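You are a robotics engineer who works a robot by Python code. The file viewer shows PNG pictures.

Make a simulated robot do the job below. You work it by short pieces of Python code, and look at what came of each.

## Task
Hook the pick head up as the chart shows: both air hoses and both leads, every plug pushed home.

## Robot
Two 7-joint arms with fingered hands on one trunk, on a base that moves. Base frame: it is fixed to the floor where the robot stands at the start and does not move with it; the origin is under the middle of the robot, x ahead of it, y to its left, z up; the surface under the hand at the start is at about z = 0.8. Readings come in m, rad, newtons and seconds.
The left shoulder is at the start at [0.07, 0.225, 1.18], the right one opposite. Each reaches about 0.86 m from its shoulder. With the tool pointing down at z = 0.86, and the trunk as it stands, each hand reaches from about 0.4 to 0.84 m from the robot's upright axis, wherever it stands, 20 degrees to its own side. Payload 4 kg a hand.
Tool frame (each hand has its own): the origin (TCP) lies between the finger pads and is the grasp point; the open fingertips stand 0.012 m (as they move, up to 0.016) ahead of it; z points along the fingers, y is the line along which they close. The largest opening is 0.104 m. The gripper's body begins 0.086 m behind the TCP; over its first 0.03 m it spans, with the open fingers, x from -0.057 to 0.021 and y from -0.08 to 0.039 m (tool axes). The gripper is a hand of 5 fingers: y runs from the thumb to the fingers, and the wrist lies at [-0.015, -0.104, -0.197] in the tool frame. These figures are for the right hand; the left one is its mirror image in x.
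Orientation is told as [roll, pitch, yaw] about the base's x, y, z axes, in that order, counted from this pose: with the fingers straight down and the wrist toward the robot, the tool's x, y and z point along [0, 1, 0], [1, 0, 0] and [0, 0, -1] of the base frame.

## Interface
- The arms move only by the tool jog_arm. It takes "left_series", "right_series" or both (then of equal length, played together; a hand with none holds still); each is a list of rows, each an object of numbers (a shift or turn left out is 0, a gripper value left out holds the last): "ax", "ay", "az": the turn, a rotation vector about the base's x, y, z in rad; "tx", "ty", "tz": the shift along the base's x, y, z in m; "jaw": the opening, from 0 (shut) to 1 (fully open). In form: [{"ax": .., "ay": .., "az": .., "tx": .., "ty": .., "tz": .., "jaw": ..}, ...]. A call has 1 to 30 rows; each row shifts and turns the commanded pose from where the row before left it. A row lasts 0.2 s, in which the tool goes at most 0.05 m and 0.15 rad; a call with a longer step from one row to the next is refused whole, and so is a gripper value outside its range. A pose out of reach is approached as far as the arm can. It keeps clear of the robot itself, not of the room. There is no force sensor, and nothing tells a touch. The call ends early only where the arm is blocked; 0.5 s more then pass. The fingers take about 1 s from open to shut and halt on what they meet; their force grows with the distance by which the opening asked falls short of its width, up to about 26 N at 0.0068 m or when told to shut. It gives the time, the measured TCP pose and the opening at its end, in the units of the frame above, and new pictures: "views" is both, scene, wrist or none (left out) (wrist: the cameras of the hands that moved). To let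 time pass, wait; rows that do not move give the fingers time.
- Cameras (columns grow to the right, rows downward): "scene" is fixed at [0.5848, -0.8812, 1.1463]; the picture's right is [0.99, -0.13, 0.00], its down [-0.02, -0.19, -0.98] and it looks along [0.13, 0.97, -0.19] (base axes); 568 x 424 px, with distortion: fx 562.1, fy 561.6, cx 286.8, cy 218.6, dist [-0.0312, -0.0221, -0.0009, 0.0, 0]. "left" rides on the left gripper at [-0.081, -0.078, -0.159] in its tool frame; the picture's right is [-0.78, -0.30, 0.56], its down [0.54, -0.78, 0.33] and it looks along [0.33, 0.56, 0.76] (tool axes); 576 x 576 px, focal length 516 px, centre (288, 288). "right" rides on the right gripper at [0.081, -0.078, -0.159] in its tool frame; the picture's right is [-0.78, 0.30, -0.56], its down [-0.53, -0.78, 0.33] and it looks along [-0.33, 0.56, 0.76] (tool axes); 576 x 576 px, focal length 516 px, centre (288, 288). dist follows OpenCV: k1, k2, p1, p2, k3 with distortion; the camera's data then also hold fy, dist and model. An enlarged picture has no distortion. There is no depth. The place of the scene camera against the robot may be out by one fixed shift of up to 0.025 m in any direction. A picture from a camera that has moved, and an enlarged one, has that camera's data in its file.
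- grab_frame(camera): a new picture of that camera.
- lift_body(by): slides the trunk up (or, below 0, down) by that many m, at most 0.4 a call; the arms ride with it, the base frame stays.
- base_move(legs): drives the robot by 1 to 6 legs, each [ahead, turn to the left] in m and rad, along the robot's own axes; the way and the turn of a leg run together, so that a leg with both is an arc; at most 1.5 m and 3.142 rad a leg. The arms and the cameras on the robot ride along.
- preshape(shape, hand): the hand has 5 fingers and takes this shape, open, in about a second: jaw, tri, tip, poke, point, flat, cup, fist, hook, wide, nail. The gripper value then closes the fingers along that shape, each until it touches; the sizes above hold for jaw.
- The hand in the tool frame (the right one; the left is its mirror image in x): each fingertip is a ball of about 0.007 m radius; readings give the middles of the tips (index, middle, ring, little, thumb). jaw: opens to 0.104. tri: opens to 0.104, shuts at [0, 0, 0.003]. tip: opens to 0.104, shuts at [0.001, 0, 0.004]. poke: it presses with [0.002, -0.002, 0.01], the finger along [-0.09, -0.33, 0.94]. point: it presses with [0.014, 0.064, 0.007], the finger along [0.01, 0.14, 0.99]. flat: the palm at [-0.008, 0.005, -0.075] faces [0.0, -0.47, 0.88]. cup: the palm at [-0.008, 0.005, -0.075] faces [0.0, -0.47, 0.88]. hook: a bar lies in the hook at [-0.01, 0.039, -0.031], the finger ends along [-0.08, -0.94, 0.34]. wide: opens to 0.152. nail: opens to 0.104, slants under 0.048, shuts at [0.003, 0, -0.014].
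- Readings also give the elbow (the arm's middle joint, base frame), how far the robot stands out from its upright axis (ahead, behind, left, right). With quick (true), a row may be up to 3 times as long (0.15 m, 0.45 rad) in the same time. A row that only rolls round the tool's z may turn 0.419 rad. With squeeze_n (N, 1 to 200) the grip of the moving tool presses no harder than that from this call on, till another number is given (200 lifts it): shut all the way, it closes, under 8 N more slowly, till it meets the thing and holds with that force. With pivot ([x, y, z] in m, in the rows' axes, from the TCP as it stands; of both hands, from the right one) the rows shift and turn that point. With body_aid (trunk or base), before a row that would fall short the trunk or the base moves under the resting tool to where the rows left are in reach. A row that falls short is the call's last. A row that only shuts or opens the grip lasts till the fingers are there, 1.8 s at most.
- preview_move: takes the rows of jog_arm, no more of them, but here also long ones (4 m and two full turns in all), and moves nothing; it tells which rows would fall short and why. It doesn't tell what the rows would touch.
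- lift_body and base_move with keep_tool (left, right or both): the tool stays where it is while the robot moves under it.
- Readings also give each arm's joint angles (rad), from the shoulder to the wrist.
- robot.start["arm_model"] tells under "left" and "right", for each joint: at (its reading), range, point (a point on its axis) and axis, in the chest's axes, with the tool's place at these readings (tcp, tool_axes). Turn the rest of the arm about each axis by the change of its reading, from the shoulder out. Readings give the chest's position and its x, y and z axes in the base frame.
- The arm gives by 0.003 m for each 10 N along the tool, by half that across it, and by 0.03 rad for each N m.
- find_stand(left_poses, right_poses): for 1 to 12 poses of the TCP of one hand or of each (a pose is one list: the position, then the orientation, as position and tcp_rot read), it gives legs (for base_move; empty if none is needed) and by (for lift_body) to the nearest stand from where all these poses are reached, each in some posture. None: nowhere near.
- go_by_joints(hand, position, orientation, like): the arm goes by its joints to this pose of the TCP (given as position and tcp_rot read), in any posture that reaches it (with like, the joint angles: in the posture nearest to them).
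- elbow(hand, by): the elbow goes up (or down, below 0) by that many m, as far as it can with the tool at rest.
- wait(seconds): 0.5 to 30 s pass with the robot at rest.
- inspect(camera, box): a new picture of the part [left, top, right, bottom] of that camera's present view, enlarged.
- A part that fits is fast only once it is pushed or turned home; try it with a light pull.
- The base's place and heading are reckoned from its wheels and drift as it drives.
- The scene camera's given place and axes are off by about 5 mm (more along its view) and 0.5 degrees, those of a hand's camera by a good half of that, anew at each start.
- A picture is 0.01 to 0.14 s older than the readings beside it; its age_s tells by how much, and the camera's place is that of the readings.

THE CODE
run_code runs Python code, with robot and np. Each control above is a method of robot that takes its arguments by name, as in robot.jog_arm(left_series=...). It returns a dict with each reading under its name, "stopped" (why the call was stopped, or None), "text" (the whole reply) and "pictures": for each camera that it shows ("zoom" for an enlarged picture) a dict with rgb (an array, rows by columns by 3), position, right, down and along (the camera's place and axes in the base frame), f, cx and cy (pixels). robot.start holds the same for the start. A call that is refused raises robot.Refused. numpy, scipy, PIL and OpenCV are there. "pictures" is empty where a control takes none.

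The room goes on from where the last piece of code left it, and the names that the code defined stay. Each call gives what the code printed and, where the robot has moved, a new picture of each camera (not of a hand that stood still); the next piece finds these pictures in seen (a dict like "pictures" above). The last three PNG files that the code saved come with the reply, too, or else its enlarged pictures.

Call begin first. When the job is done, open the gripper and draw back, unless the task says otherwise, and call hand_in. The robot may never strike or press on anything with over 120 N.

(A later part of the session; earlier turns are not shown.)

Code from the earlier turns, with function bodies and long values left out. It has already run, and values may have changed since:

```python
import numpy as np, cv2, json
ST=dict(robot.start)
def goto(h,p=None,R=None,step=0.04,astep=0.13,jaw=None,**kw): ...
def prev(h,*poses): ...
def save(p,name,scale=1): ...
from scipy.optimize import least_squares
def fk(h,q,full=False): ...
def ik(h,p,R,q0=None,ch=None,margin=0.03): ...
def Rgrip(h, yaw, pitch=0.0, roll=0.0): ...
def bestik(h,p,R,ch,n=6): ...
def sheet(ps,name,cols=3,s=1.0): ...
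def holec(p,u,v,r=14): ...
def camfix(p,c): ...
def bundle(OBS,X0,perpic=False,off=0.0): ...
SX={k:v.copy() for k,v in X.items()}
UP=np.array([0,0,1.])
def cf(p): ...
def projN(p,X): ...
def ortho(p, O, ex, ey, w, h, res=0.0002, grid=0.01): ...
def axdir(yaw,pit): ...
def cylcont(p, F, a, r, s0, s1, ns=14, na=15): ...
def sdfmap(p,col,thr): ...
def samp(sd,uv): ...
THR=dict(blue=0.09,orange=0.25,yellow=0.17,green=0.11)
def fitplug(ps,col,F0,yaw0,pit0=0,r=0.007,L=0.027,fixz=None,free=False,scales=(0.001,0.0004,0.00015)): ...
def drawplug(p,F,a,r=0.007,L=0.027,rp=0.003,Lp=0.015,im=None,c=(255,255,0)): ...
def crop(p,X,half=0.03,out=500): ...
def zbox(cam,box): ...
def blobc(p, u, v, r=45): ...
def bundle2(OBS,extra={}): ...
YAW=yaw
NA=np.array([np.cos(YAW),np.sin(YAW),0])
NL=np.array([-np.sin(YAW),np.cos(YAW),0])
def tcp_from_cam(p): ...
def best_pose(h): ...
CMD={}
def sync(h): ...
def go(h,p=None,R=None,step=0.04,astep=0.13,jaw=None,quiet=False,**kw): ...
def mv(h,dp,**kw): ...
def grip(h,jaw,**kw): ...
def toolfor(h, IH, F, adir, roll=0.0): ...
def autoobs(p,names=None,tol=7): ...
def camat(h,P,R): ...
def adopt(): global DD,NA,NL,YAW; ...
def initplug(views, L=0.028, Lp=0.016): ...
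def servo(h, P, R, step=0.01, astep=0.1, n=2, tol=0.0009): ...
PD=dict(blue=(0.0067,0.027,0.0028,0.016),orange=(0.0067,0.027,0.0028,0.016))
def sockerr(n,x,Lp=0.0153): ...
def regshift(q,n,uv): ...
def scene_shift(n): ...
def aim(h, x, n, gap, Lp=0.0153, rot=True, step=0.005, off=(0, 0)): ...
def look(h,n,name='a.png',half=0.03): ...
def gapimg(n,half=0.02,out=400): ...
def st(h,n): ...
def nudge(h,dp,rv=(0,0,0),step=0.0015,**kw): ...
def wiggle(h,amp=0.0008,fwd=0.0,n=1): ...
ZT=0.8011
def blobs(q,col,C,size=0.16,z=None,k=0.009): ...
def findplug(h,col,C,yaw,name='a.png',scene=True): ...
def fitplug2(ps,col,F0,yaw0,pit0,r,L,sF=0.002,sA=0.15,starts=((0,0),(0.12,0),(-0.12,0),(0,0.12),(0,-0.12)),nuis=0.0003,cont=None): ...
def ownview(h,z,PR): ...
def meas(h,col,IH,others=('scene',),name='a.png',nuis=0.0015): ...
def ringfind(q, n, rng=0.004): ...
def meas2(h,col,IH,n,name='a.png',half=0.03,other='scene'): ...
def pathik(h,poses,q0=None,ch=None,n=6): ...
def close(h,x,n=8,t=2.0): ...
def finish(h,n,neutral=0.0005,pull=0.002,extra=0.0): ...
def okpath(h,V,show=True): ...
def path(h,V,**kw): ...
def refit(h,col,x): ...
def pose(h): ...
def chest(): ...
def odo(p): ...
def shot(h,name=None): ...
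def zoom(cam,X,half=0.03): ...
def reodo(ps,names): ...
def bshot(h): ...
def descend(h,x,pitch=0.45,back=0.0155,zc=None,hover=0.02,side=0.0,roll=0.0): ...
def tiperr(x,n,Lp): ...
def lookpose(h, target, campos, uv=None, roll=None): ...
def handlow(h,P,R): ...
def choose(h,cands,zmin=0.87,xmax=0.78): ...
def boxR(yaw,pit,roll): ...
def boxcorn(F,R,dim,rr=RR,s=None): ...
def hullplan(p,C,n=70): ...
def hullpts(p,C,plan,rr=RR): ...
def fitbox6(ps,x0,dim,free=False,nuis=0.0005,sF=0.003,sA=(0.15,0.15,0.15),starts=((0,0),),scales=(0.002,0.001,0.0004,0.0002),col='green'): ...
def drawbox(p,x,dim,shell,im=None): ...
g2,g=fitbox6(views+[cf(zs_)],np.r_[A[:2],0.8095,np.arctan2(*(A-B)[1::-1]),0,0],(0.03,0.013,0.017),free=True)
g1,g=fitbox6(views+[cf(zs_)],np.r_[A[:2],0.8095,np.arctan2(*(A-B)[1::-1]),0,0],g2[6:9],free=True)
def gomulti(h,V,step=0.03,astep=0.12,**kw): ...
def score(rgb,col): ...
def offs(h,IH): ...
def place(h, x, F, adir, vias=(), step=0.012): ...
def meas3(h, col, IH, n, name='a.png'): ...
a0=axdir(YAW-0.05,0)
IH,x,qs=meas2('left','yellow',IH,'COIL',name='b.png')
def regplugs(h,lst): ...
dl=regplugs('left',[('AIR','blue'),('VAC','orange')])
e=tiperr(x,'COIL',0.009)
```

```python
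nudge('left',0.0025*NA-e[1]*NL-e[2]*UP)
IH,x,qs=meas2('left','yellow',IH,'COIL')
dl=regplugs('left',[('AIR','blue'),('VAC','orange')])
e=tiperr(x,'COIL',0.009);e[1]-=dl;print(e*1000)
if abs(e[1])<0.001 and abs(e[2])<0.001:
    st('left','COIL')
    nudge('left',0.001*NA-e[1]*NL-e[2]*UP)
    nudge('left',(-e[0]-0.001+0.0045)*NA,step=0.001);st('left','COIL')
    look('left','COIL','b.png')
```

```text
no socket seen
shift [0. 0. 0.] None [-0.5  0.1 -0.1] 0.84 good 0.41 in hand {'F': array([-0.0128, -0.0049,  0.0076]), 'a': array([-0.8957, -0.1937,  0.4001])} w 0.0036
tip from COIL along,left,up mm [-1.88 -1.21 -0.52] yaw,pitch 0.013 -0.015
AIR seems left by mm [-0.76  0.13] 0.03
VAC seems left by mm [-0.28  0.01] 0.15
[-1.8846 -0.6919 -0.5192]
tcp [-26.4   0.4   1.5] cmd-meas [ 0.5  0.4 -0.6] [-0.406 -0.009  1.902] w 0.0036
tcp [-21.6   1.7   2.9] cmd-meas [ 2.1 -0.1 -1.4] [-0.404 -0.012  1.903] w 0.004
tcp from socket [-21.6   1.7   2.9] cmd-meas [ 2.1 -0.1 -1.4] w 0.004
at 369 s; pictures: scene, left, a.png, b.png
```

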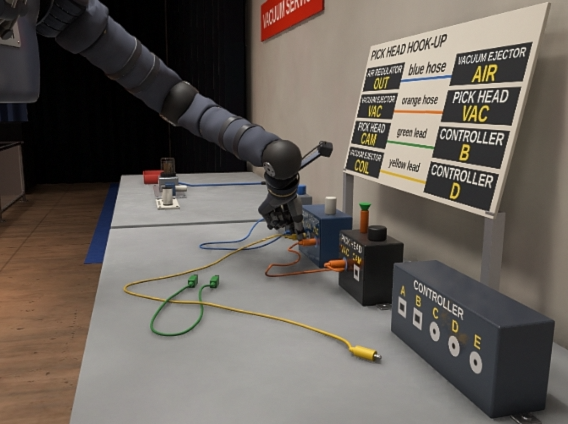

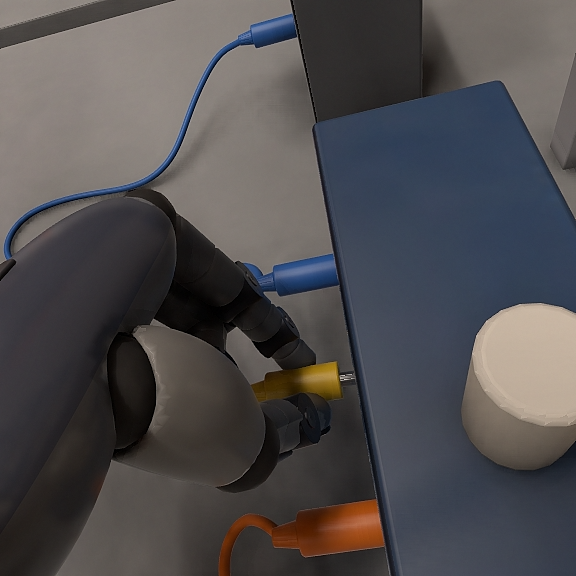

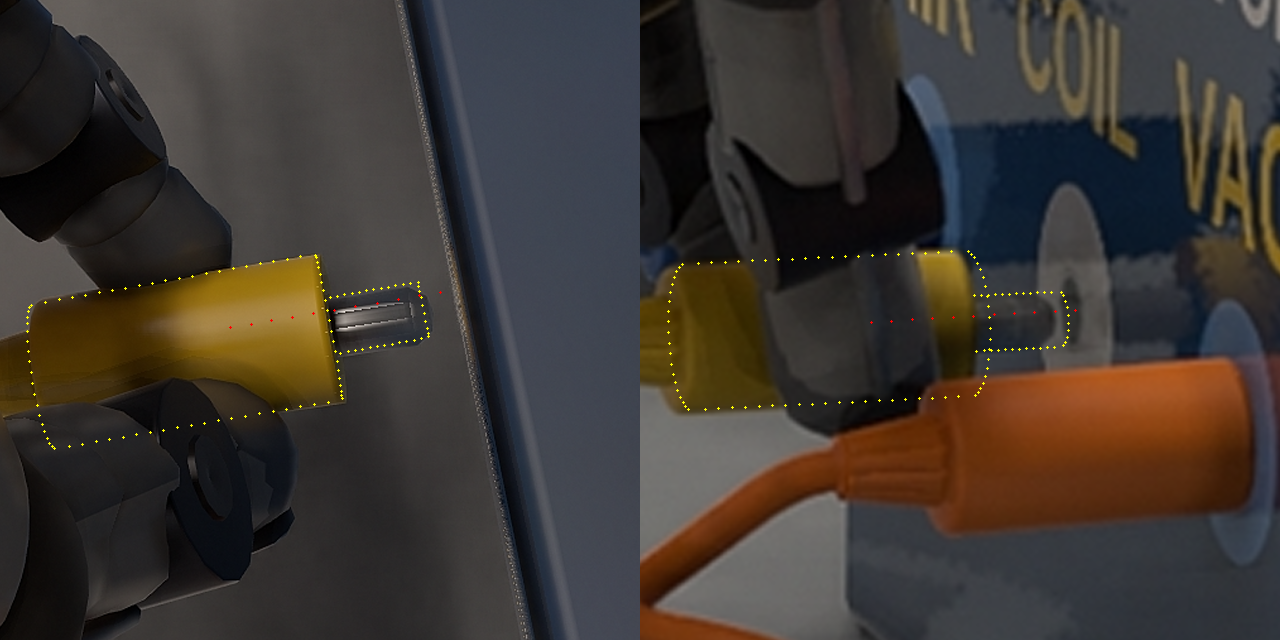

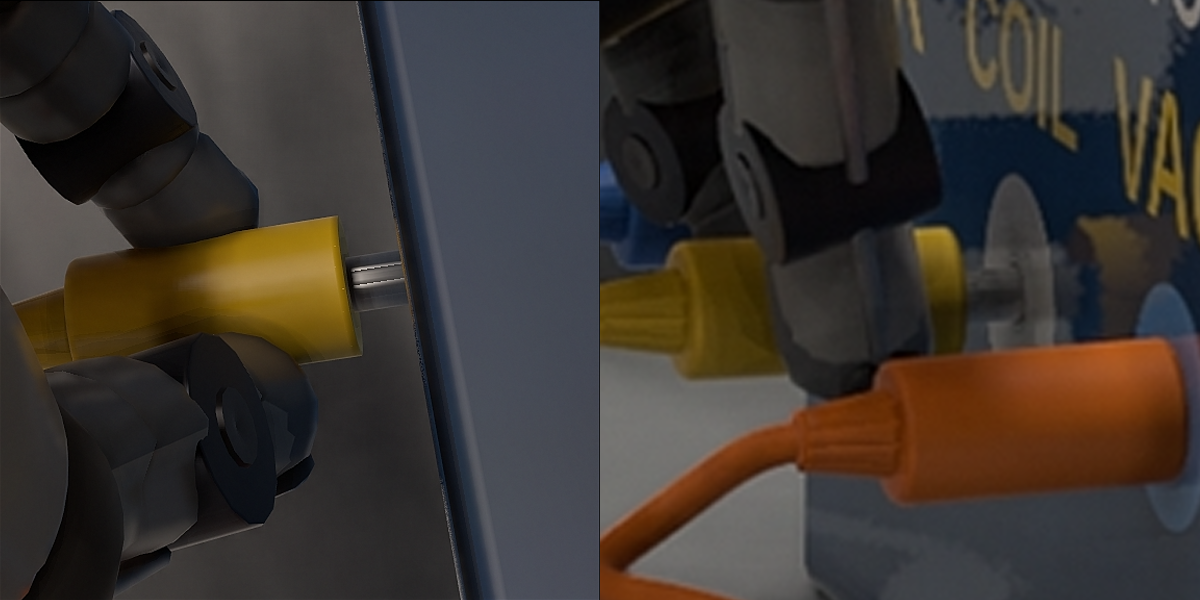

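```python
ims=[]
for d in (0.003,0.003,0.003):
    wiggle('left',0.0004,d);st('left','COIL');ims.append(gapimg('COIL',0.025))
sheet(ims,'a.png',cols=3);look('left','COIL','b.png')
```

```text
tcp [-20.1   1.1   2.5] cmd-meas [ 3.5  0.5 -1. ] [-0.402 -0.013  1.903] w 0.004
tcp [-19.1   1.5   2.3] cmd-meas [ 5.6  0.1 -0.8] [-0.399 -0.015  1.904] w 0.0039
tcp [-16.7   0.4   3. ] cmd-meas [ 6.2  1.1 -1.6] [-0.398 -0.015  1.904] w 0.0031
tcp from socket [-16.7   0.4   3. ] cmd-meas [ 6.2  1.1 -1.6] w 0.0031
at 376 s; pictures: scene, left, a.png, b.png
```

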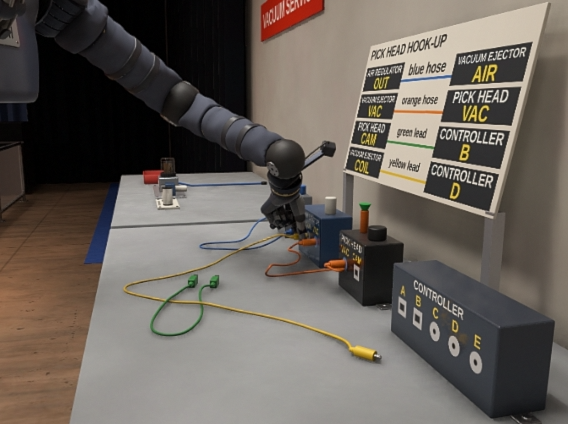

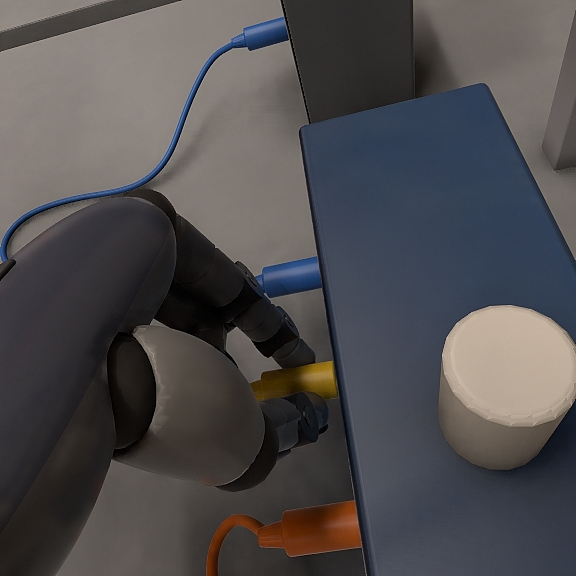

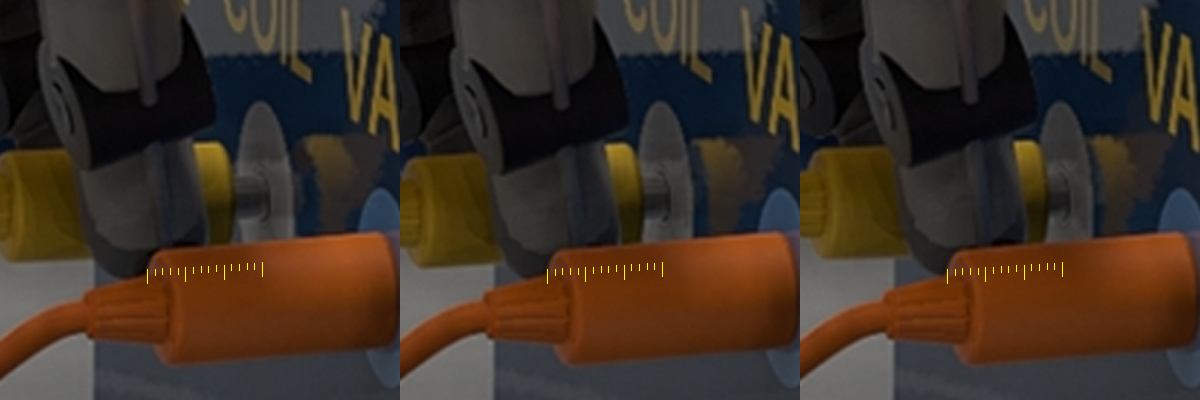

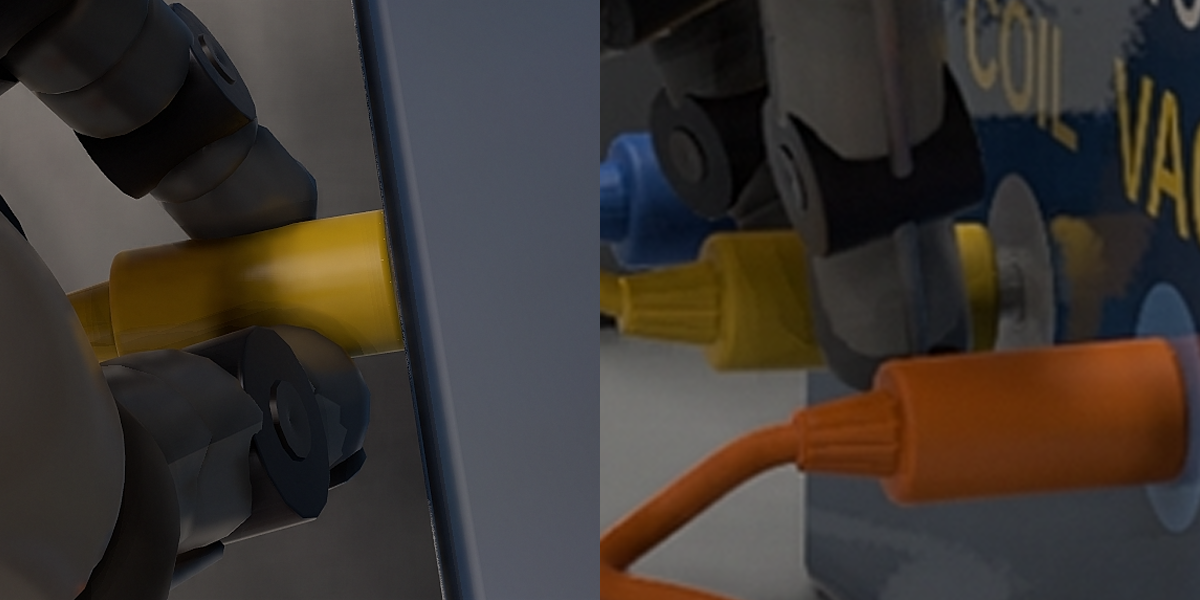

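```python
ims=[]
nudge('left',-0.0005*UP)
for d in (0.003,0.002):
    wiggle('left',0.0006,d);st('left','COIL');ims.append(gapimg('COIL',0.025))
sheet(ims,'a.png',cols=3);look('left','COIL','b.png')
```

```text
tcp [-13.6   0.2   2.5] cmd-meas [ 6.1  1.3 -1.5] [-0.4   -0.014  1.903] w 0.0032
tcp [-12.4  -0.3   2.7] cmd-meas [ 6.9  1.9 -1.8] [-0.398 -0.017  1.904] w 0.0037
tcp from socket [-12.4  -0.3   2.7] cmd-meas [ 6.9  1.9 -1.8] w 0.0037
at 380 s; pictures: scene, left, a.png, b.png
```

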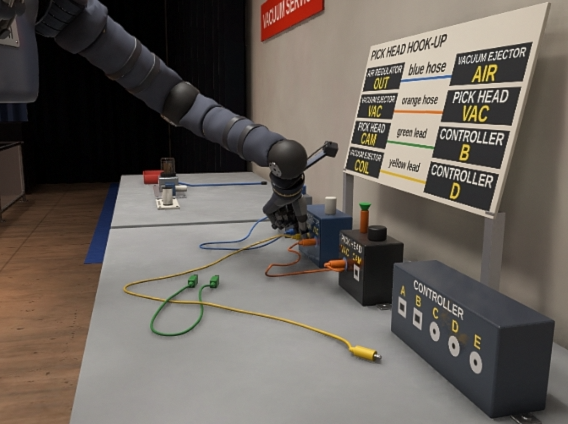

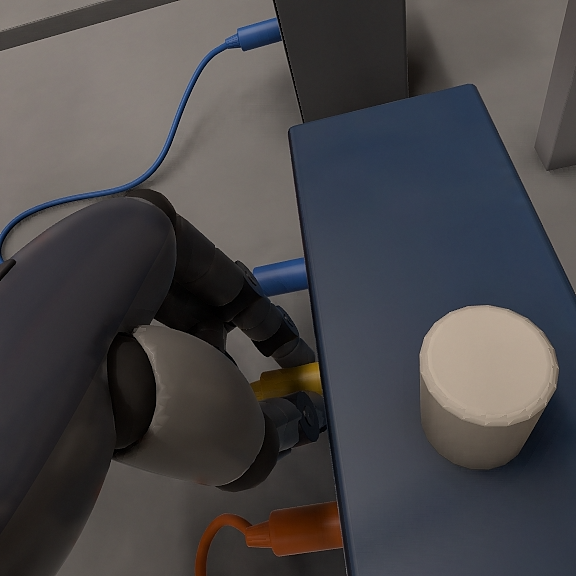

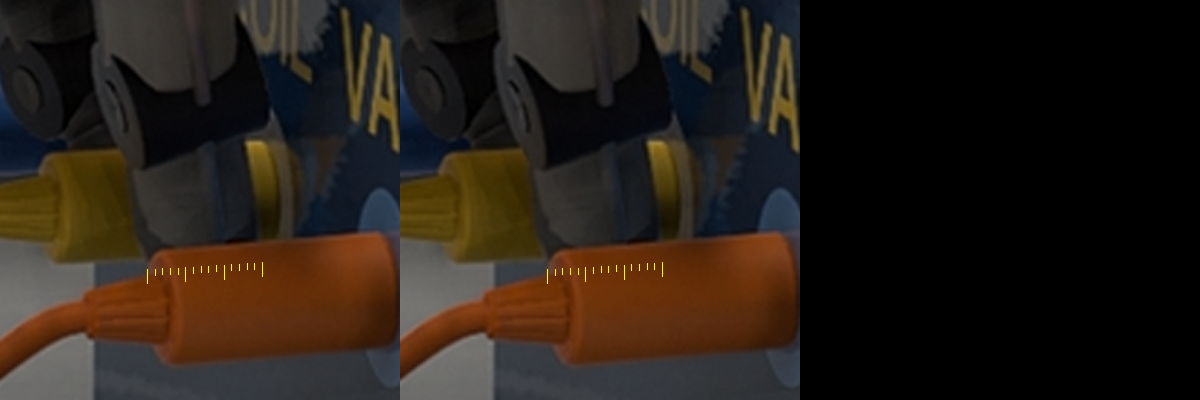

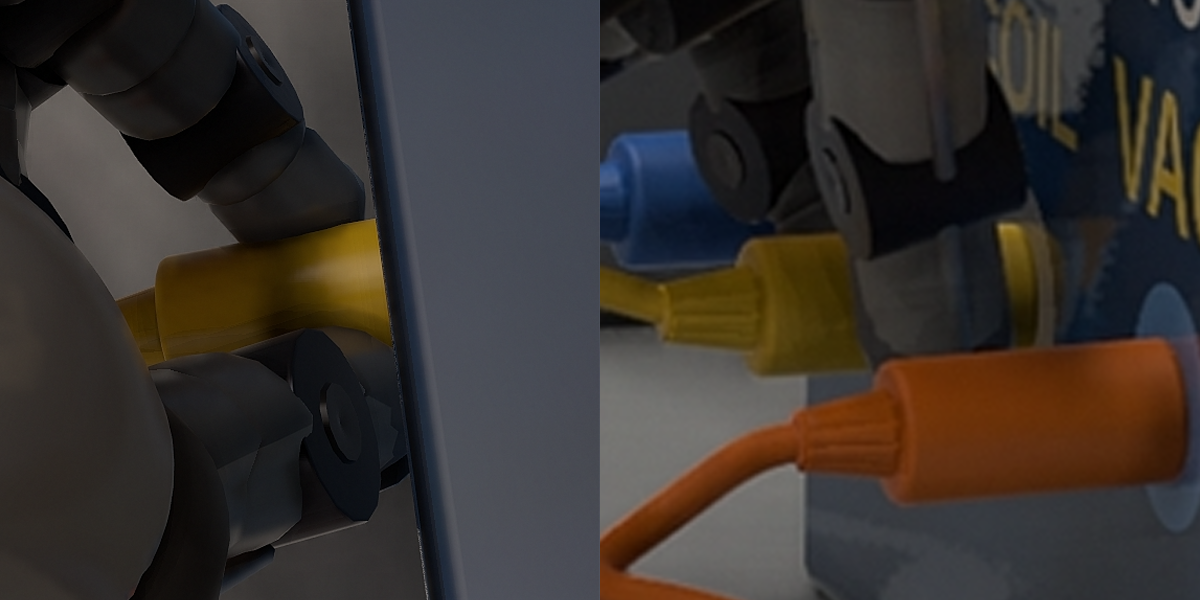

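```python
finish('left','COIL',neutral=0.0)
path('left',[([0.66,0.22,0.97],Rgrip('left',-0.6,0.35))])
save(zbox('scene',[110,170,430,410]),'b.png',1.5)
```

```text
tcp [-12.4  -0.3   2.7] cmd-meas [ 6.9  1.9 -1.8] [-0.398 -0.017  1.904] w 0.0037
tcp [-14.9  -0.4   3.1] cmd-meas [ 0.5  1.9 -2.2] [-0.405 -0.013  1.9  ] w 0.0033
tcp [-16.   -0.7   1.9] cmd-meas [-0.4  2.2 -1. ] [-0.407 -0.011  1.9  ] w 0.0033
width 0.0225 [[0.0003, 0.019, 0.0038], [0.0077, -0.0046, -0.0496], [0.0001, -0.0201, 0.0029]]
left cmd-read mm [-0.2  1.4  0. ] [-0.002 -0.002 -0.001]
at 390 s; pictures: scene, left, a.png, b.png
```

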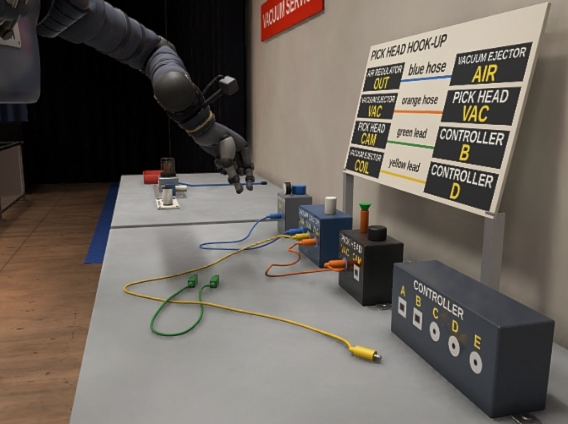

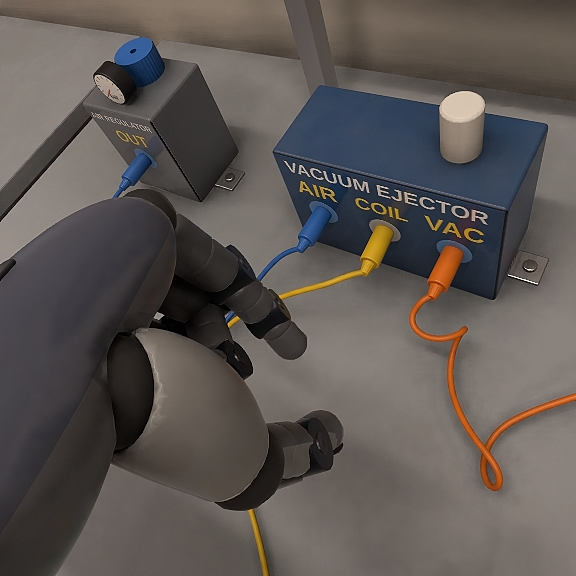

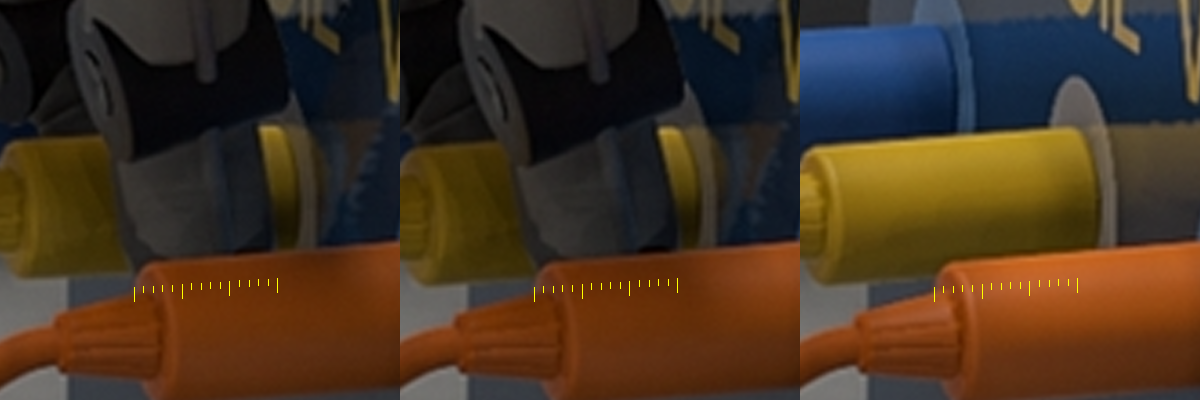

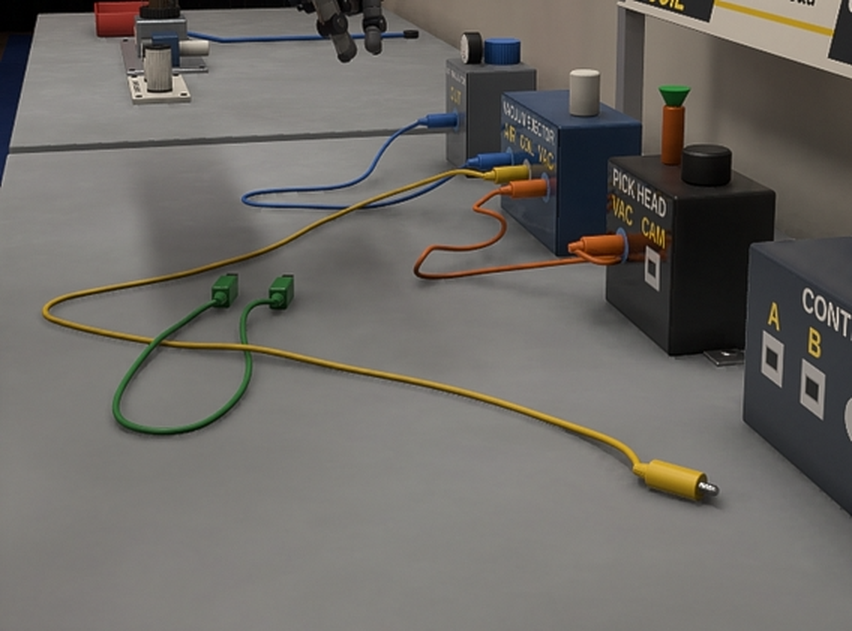

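```python
GD=(0.0275,0.012,0.0158);GS=(0.0125,0.008,0.012)
hd=1.37;ag=axdir(hd,0);rg=np.array([np.sin(hd),-np.cos(hd),0])
Rn=Rgrip('left',hd-np.pi,0.0);print(Rn[:,1],rg)
C2=g2[:3]-0.0135*ag
assert path('left',[(C2+[0,0,0.055]-0.03*ag+0.06*ag,Rn)],jaw=0.35)
print(ST['left_fingertips'])
qo=cf(ownview('left',zoom('left',C2-0.02*rg,0.05),best_pose('left')));qs=cf(zoom('scene',C2-0.02*rg,0.04))
def fitflat(q,x,dim):
    x=np.array(x[:6]);x[2]=ZT+dim[2]/2;x[4:6]=0
    sd=sdfmap(q,'green',THR['green'])
    def full(v): return np.r_[v[:2],x[2],v[2],0,0]
    v=x[[0,1,3]]
    for sc in (0.002,0.0007,0.0003):
        pl=hullplan(q,boxcorn(full(v)[:3],boxR(v[2],0,0),dim))
        def f(v):
            e=samp(sd,hullpts(q,boxcorn(full(v)[:3],boxR(v[2],0,0),dim),pl))*((x[:3]-q['position'])@q['along'])/q['f']/sc
            return e/np.sqrt(1+np.where(e>0,1,0.25)*e*e)
        s=least_squares(f,v,x_scale=[1e-3,1e-3,.05],jac=lambda v:np.array([(f(v+h)-f(v-h))/(2*h.sum()) for h in np.diag([2e-5,2e-5,1e-3])]).T);v=s.x
    return full(v),np.mean(np.abs(s.fun)<0.7)
g2,a_=fitflat(qo,g2,GD);g1,b_=fitflat(qo,g1,GD);print(g2,a_,g1,b_)
sheet([drawbox(qo,g1,GD,GS,drawbox(qo,g2,GD,GS)),qs],'a.png',cols=2)
```

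```text
[ 0.9799 -0.1994  0.    ] [ 0.9799 -0.1994  0.    ]
left cmd-read mm [0.6 0.3 1.1] [ 0.002  0.002 -0.003]
[[-0.0004, 0.024, 0.0045], [0.0081, -0.0034, -0.047], [0.0245, -0.0077, -0.0561], [0.0351, -0.0079, -0.0627], [-0.0002, -0.0264, 0.0034]]
[0.5989 0.1331 0.809  1.3669 0.     0.    ] 0.8571428571428571 [0.5598 0.1409 0.809  1.3781 0.     0.    ] 0.5072463768115942
at 393 s; pictures: scene, left, a.png
```

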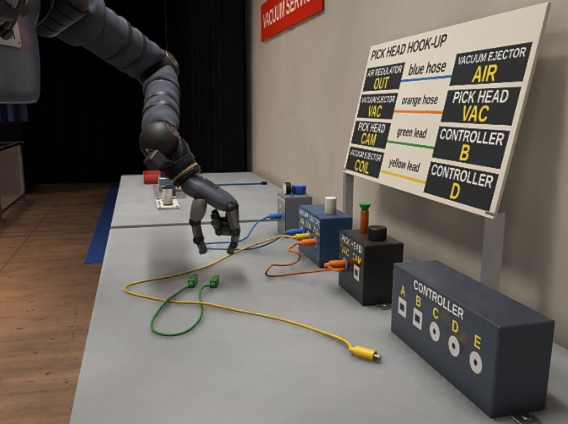

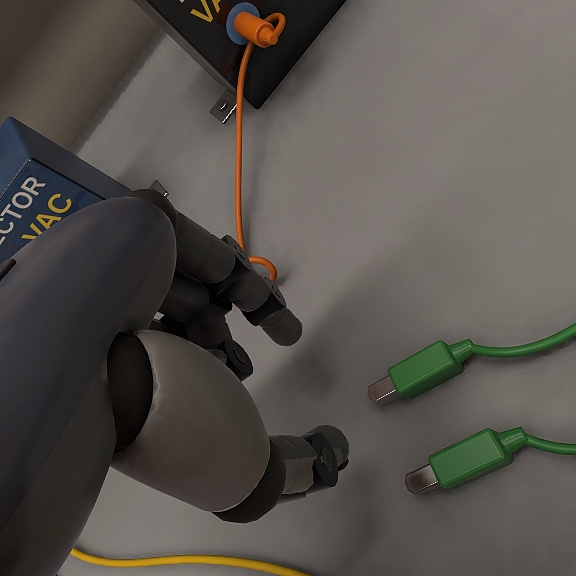

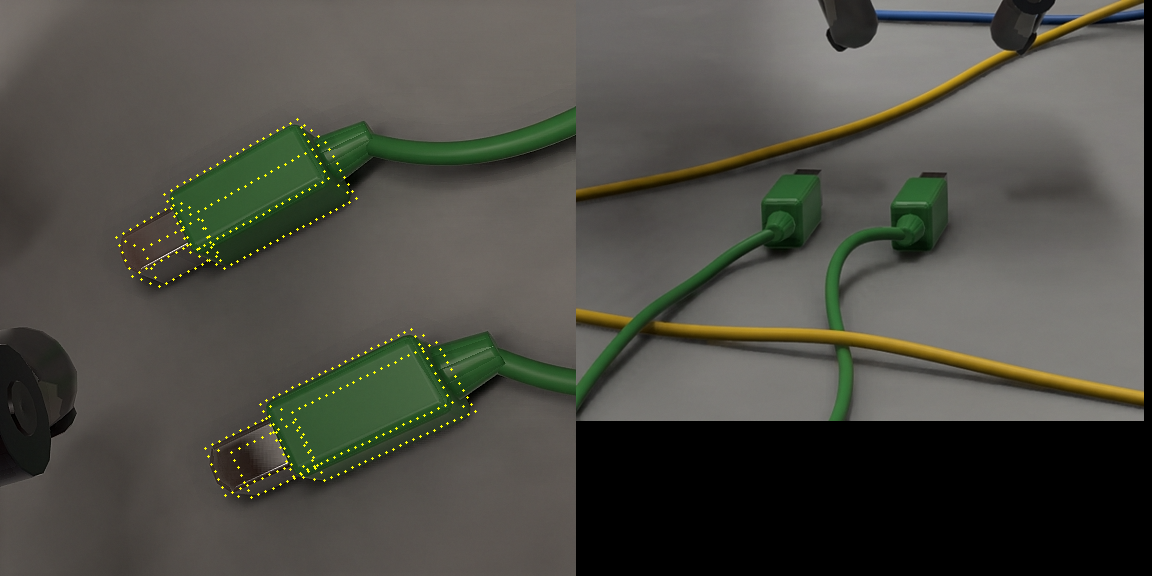

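```python
h='left'
p=shot(h);s=robot.grab_frame(camera='scene')['pictures']['scene']
sheet([p,s],'a.png',cols=2)
print(g1,g2,best_pose(h))
```

```text
[0.5598 0.1409 0.809  1.3781 0.     0.    ] [0.5989 0.1331 0.809  1.3669 0.     0.    ] (array([0.6026, 0.1516, 0.8628]), array([[ 0.1966,  0.9805,  0.001 ],
       [ 0.9805, -0.1966, -0.0015],
       [-0.0012,  0.0012, -1.    ]]))
at 393 s; pictures: a.png
```

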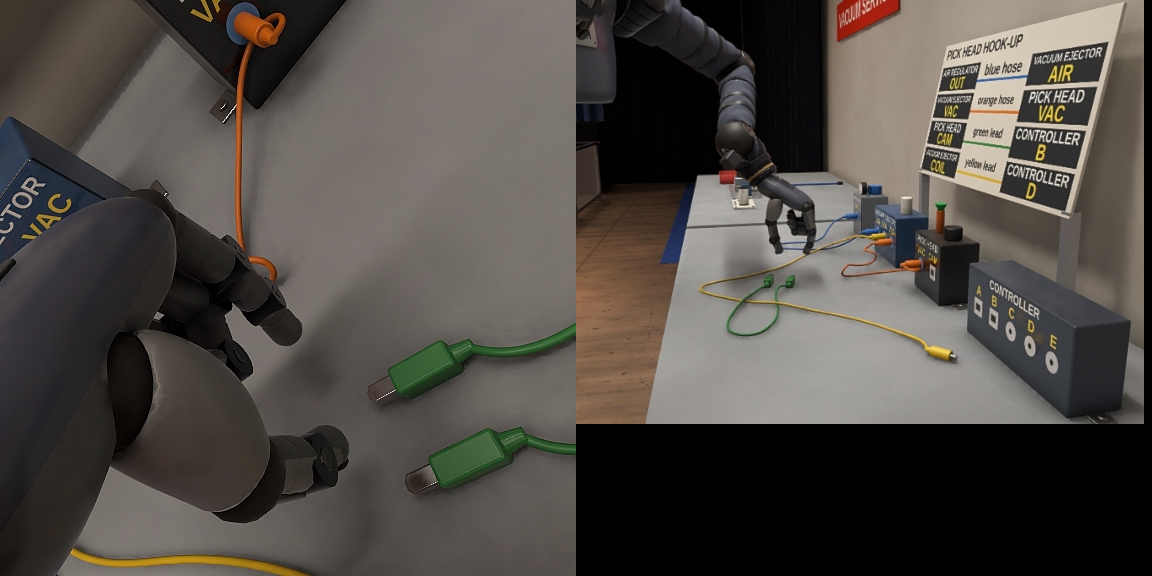

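```python
h='left'
PR=best_pose(h)
C2=g2[:3]-0.01375*axdir(g2[3],0)
q=cf(ownview(h,zoom(h,(g1[:3]+g2[:3])/2-0.01*ag,0.045),PR))
g2,a=fitflat(q,g2,GD);g1,b=fitflat(q,g1,GD);print(g2,a,g1,b)
C2=g2[:3]-0.01375*axdir(g2[3],0)
th=np.array([0,-0.0264,0.0034]);ix=np.array([0,0.024,0.0045])
E2=np.r_[C2[:2],ZT]+0.006*rg
def tp(E,dx,dz,tip,sg=1): return E+sg*dx*1e-3*rg+dz*1e-3*UP-Rn@tip
print(okpath(h,[(tp(E2,-21.5,35,th),Rn),(tp(E2,-21.5,11,th),Rn),(tp(E2,-3,22,th),Rn)]))
servo(h,tp(E2,-21.5,35,th),Rn,step=0.02)
servo(h,tp(E2,-21.5,11.5,th),Rn,step=0.008)
z1=zoom(h,C2,0.04);z2=zoom('scene',C2,0.04)
sheet([crop(cf(z1),C2,0.04,600),crop(cf(z2),C2,0.04,600)],'a.png',cols=2)
```

```text
[0.5989 0.1331 0.809  1.3668 0.     0.    ] 0.8857142857142857 [0.5598 0.1409 0.809  1.3768 0.     0.    ] 0.5217391304347826
every row is in reach
True
left at [0.6065 0.1182 0.8405] err mm [ 0.2 -0.8 -1. ] [ 0.002  0.003 -0.002]
left at [0.6061 0.1173 0.8157] err mm [0.7 0.1 0.3] [-0.003 -0.003  0.004]
at 396 s; pictures: scene, left, a.png
```

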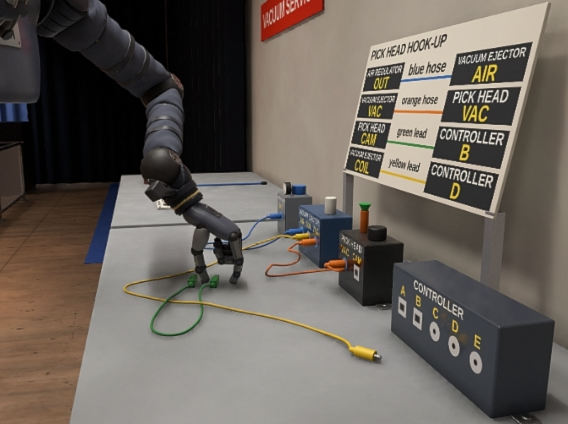

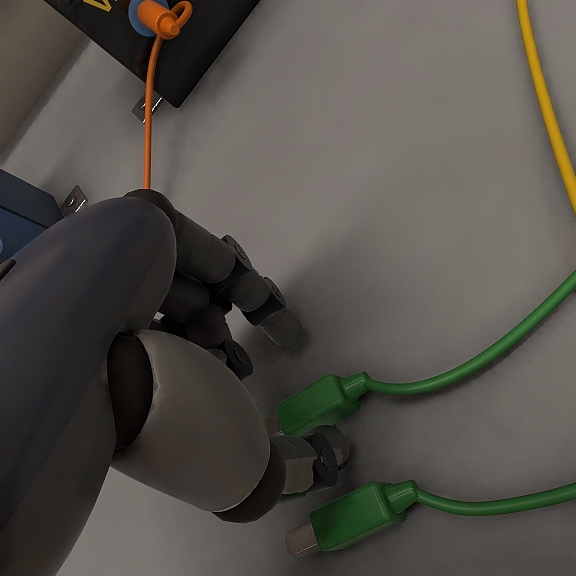

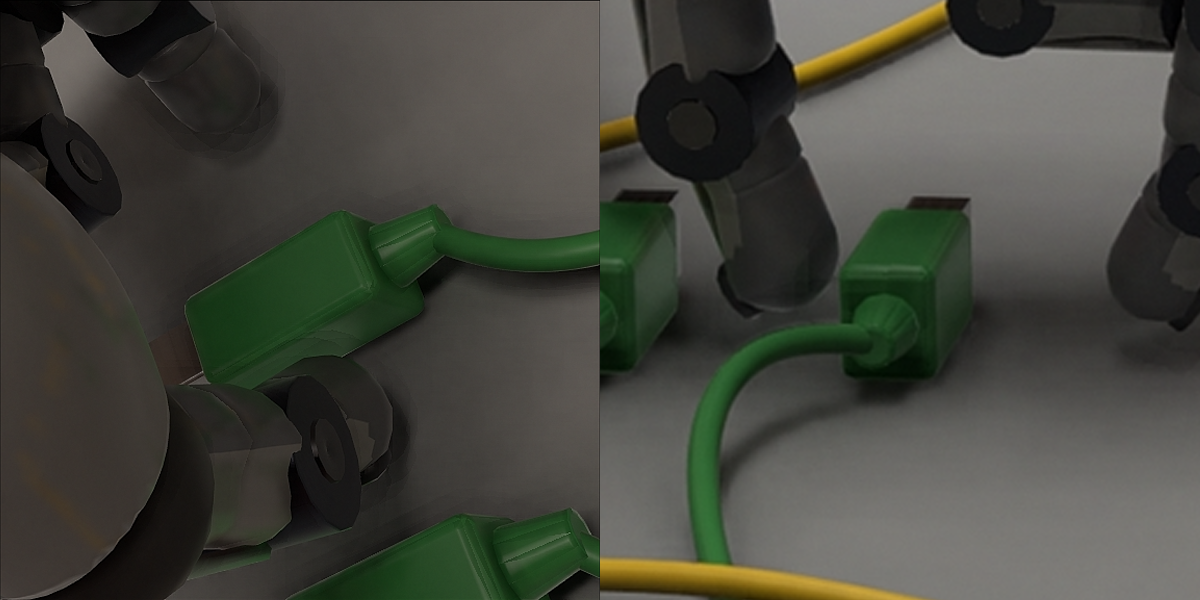

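```python
dP=CMD[h][0]-tp(E2,-21.5,11.5,th)
ims=[]
for dx,dz in [(-18,13),(-14.8,16.5),(-8.6,20.3),(-3,22)]:
    go(h,tp(E2,dx,dz,th)+dP,step=0.002,quiet=True)
    ims.append(crop(cf(zoom('scene',C2,0.04)),C2,0.035,400))
sheet(ims,'a.png',cols=4)
```

```text
at 400 s; pictures: scene, left, a.png
```

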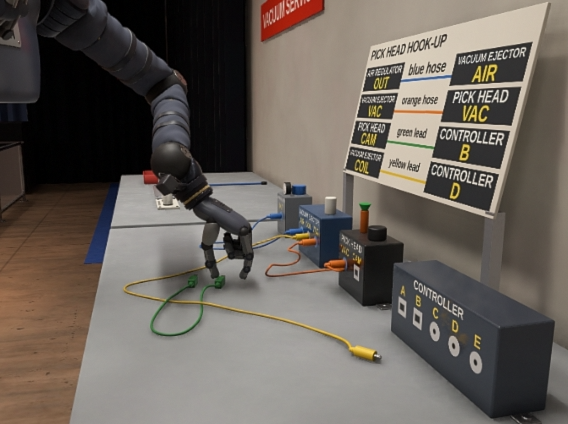

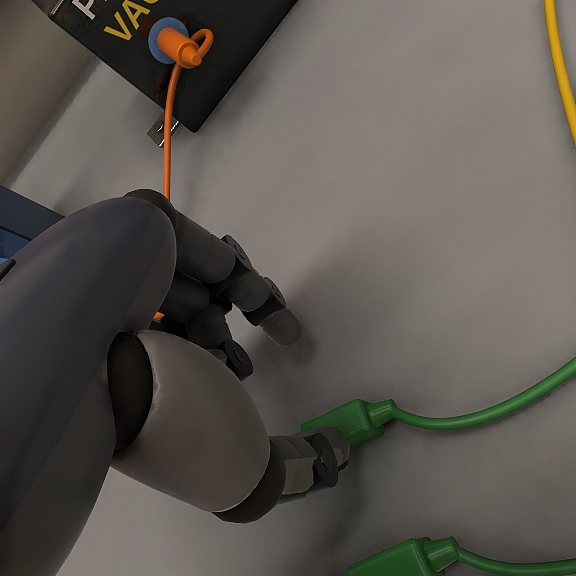

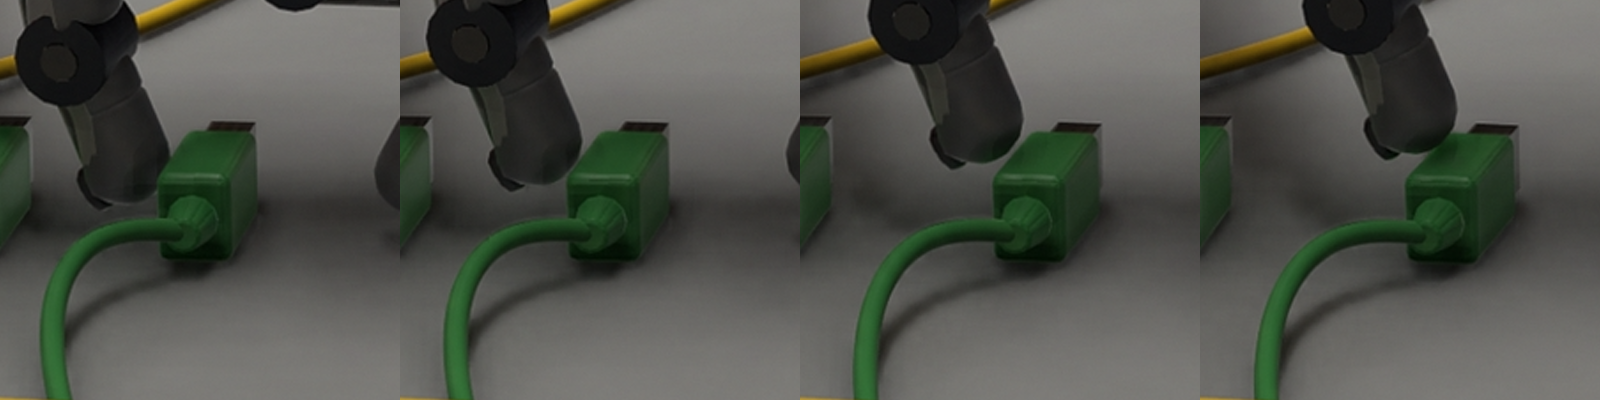

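```python
mv(h,0.012*UP+0.012*ag-0.012*rg,step=0.01,quiet=True)
PR=best_pose(h)
q=cf(ownview(h,zoom(h,C2,0.04),PR))
x0=g2.copy();x0[:3]+=0.006*rg
g2,a=fitflat(q,x0,GD);print(g2,a)
C2=g2[:3]-0.01375*axdir(g2[3],0)
qs=cf(zoom('scene',C2,0.04))
sheet([drawbox(crop(q,C2,0.035,500),g2,GD,GS),drawbox(crop(qs,C2,0.035,500),g2,GD,GS)],'a.png',cols=2)
```

```text
[0.6106 0.1299 0.809  1.2873 0.     0.    ] 0.8985507246376812
at 401 s; pictures: scene, left, a.png
```

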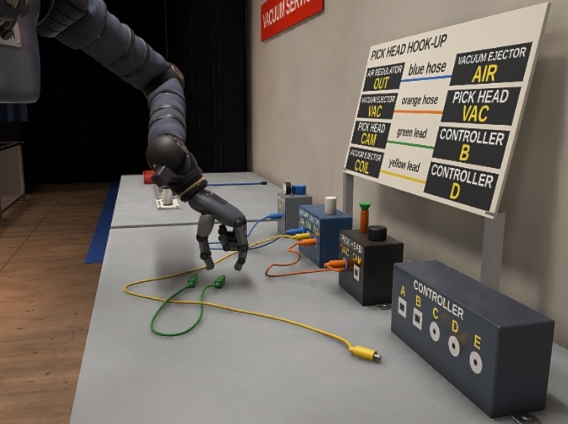

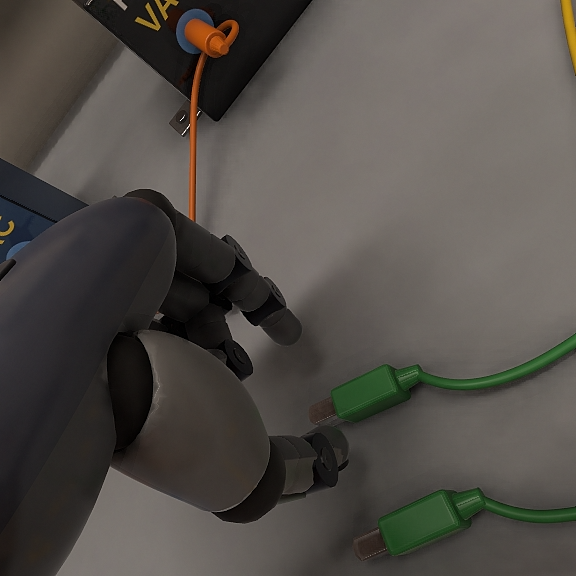

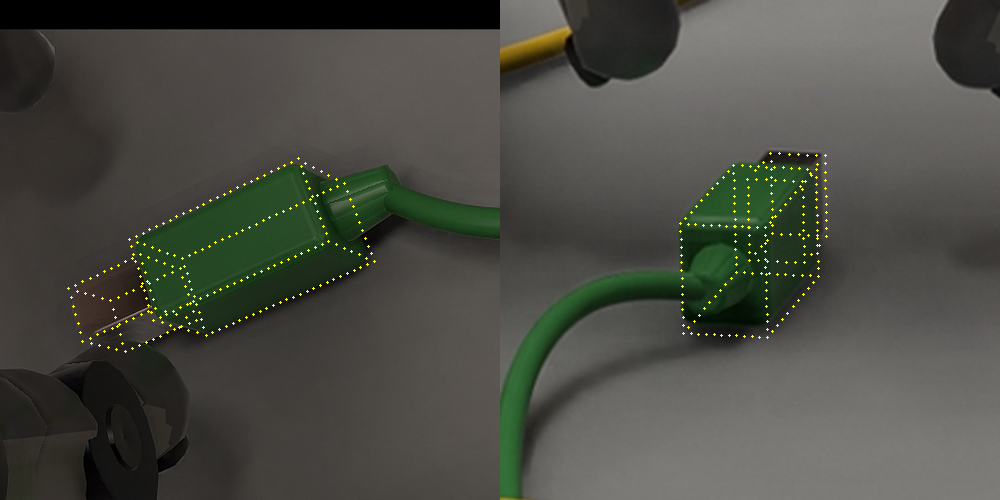

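```python
r2=np.array([np.sin(g2[3]),-np.cos(g2[3]),0]);E2=np.r_[C2[:2],ZT]+0.006*r2
def tp2(E,r,dx,dz,tip): return E+dx*1e-3*r+dz*1e-3*UP-Rn@tip
servo(h,tp2(E2,r2,-3,27,th),Rn,step=0.01)
dP=CMD[h][0]-best_pose(h)[0]
ims=[]
for dx,dz in [(-3,24),(-3,21.6),(2,21.6),(7,21.3)]:
    go(h,tp2(E2,r2,dx,dz,th)+dP,step=0.002,quiet=True)
    ims.append(crop(cf(zoom('scene',C2,0.04)),C2+0.005*r2,0.03,400))
sheet(ims,'a.png',cols=4)
```

```text
left at [0.6345 0.1116 0.8309] err mm [ 1.  -1.   0.6] [-0.005  0.004  0.002]
at 406 s; pictures: scene, left, a.png
```

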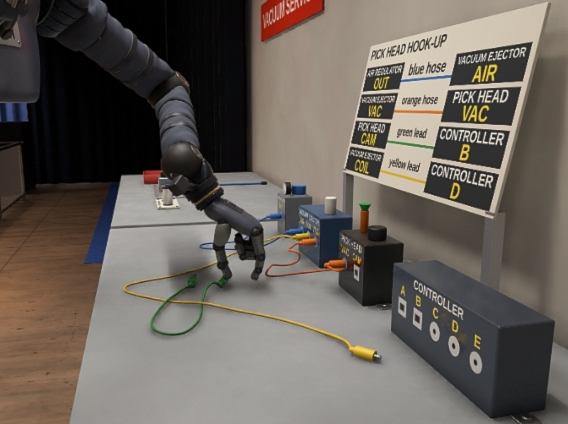

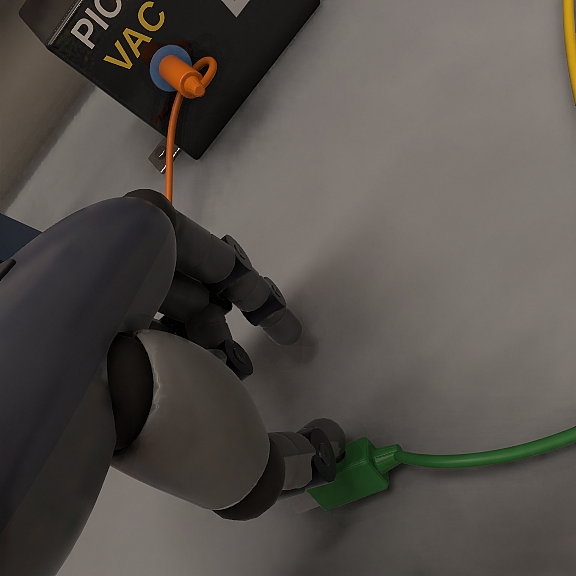

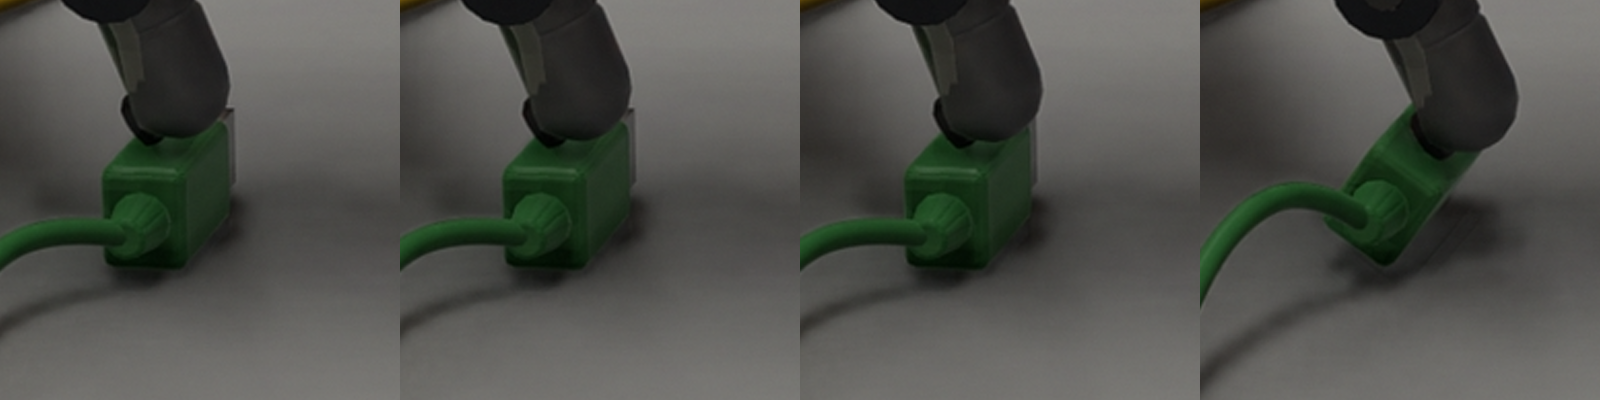

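```python
ims=[]
for dx,dz in [(10,21),(13,19.8),(16,18.0)]:
    go(h,tp2(E2,r2,dx,dz,th)+dP,step=0.0015,quiet=True)
    ims.append(crop(cf(zoom('scene',C2,0.04)),C2+0.008*r2,0.03,400))
sheet(ims,'a.png',cols=4)
```

```text
at 408 s; pictures: scene, left, a.png
```

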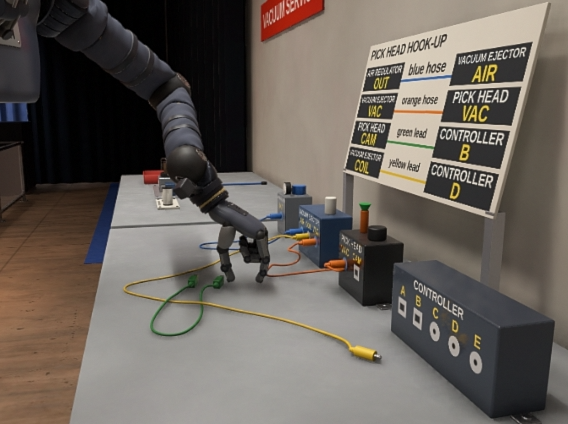

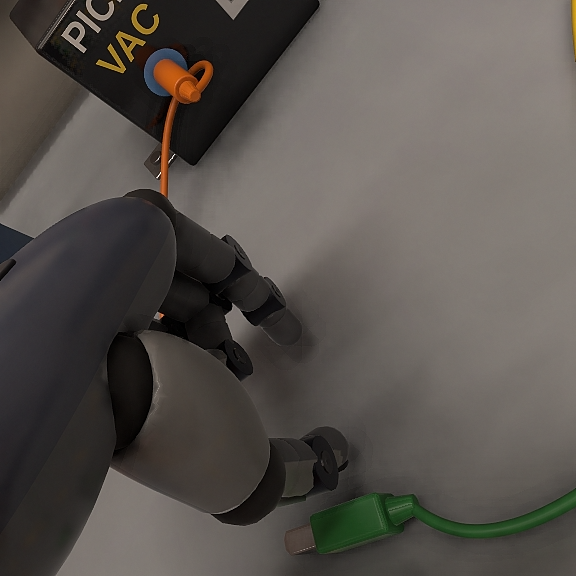

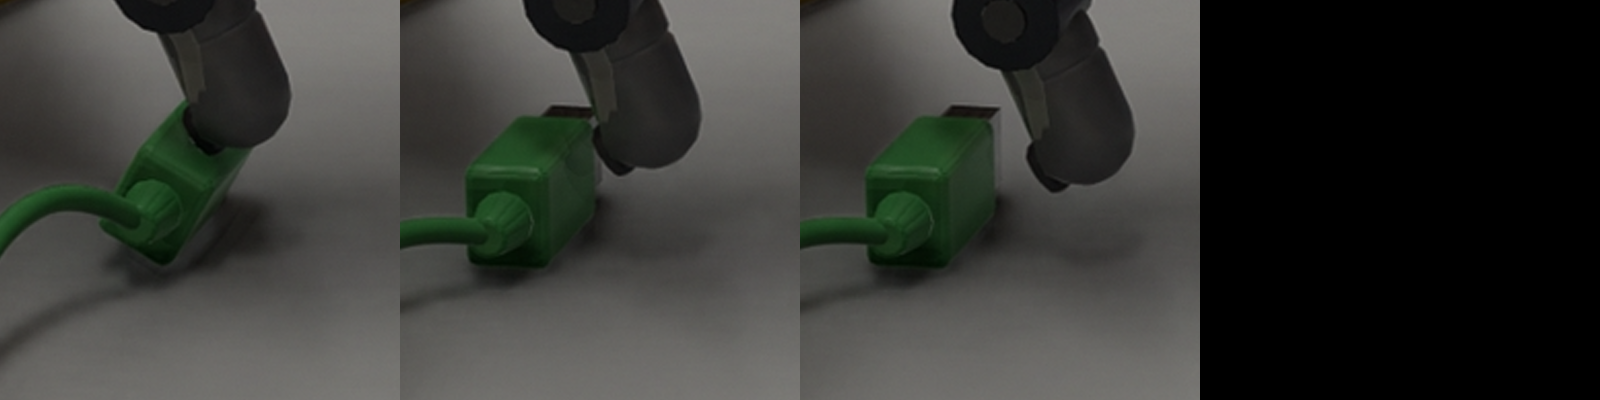

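```python
mv(h,0.05*UP,step=0.015,quiet=True)
grip(h,0.10)
print(np.array(ST['left_fingertips']))
print({k:v for k,v in ST.items() if 'chest' in k or 'base' in k or 'stand' in k or 'elbow' in k})
print([ (j['range']) for j in robot.start['arm_model']['right']['joints']] if 'joints' in robot.start['arm_model']['right'] else robot.start['arm_model']['right'].keys())
P,R=best_pose(h)
zs=cf(zoom('scene',P+[0,0,0.06],0.12))
o=ortho(zs,P+R@np.array([0,0,-0.05]),R[:,1],-R[:,2],0.2,0.16,0.00025,0.01)
save(o,'a.png')
```

```text
width 0.0081 [[-0.0013, 0.0107, 0.0041], [0.0092, -0.0029, -0.0471], [0.0002, -0.0134, 0.0031]]
[[-0.0013  0.0107  0.0041]
 [ 0.0092 -0.0029 -0.0471]
 [ 0.0245 -0.0077 -0.0561]
 [ 0.0351 -0.0079 -0.0627]
 [ 0.0002 -0.0134  0.0031]]
{'left_elbow': [0.5094, 0.4254, 1.1775], 'right_elbow': [0.0508, -0.5427, 1.2927], 'stands out': [0.452, 0.27, 0.58, 0.624], 'chest position': [0.1829, 0.0005, 1.3104], 'chest axes': [[0.9448, -0.3276, -0.0001], [0.3276, 0.9448, 0.0], [0.0001, -0.0001, 1.0]]}
dict_keys(['at', 'range', 'point', 'axis', 'slides', 'tcp', 'tool_axes'])
at 411 s; pictures: scene, left, a.png
```

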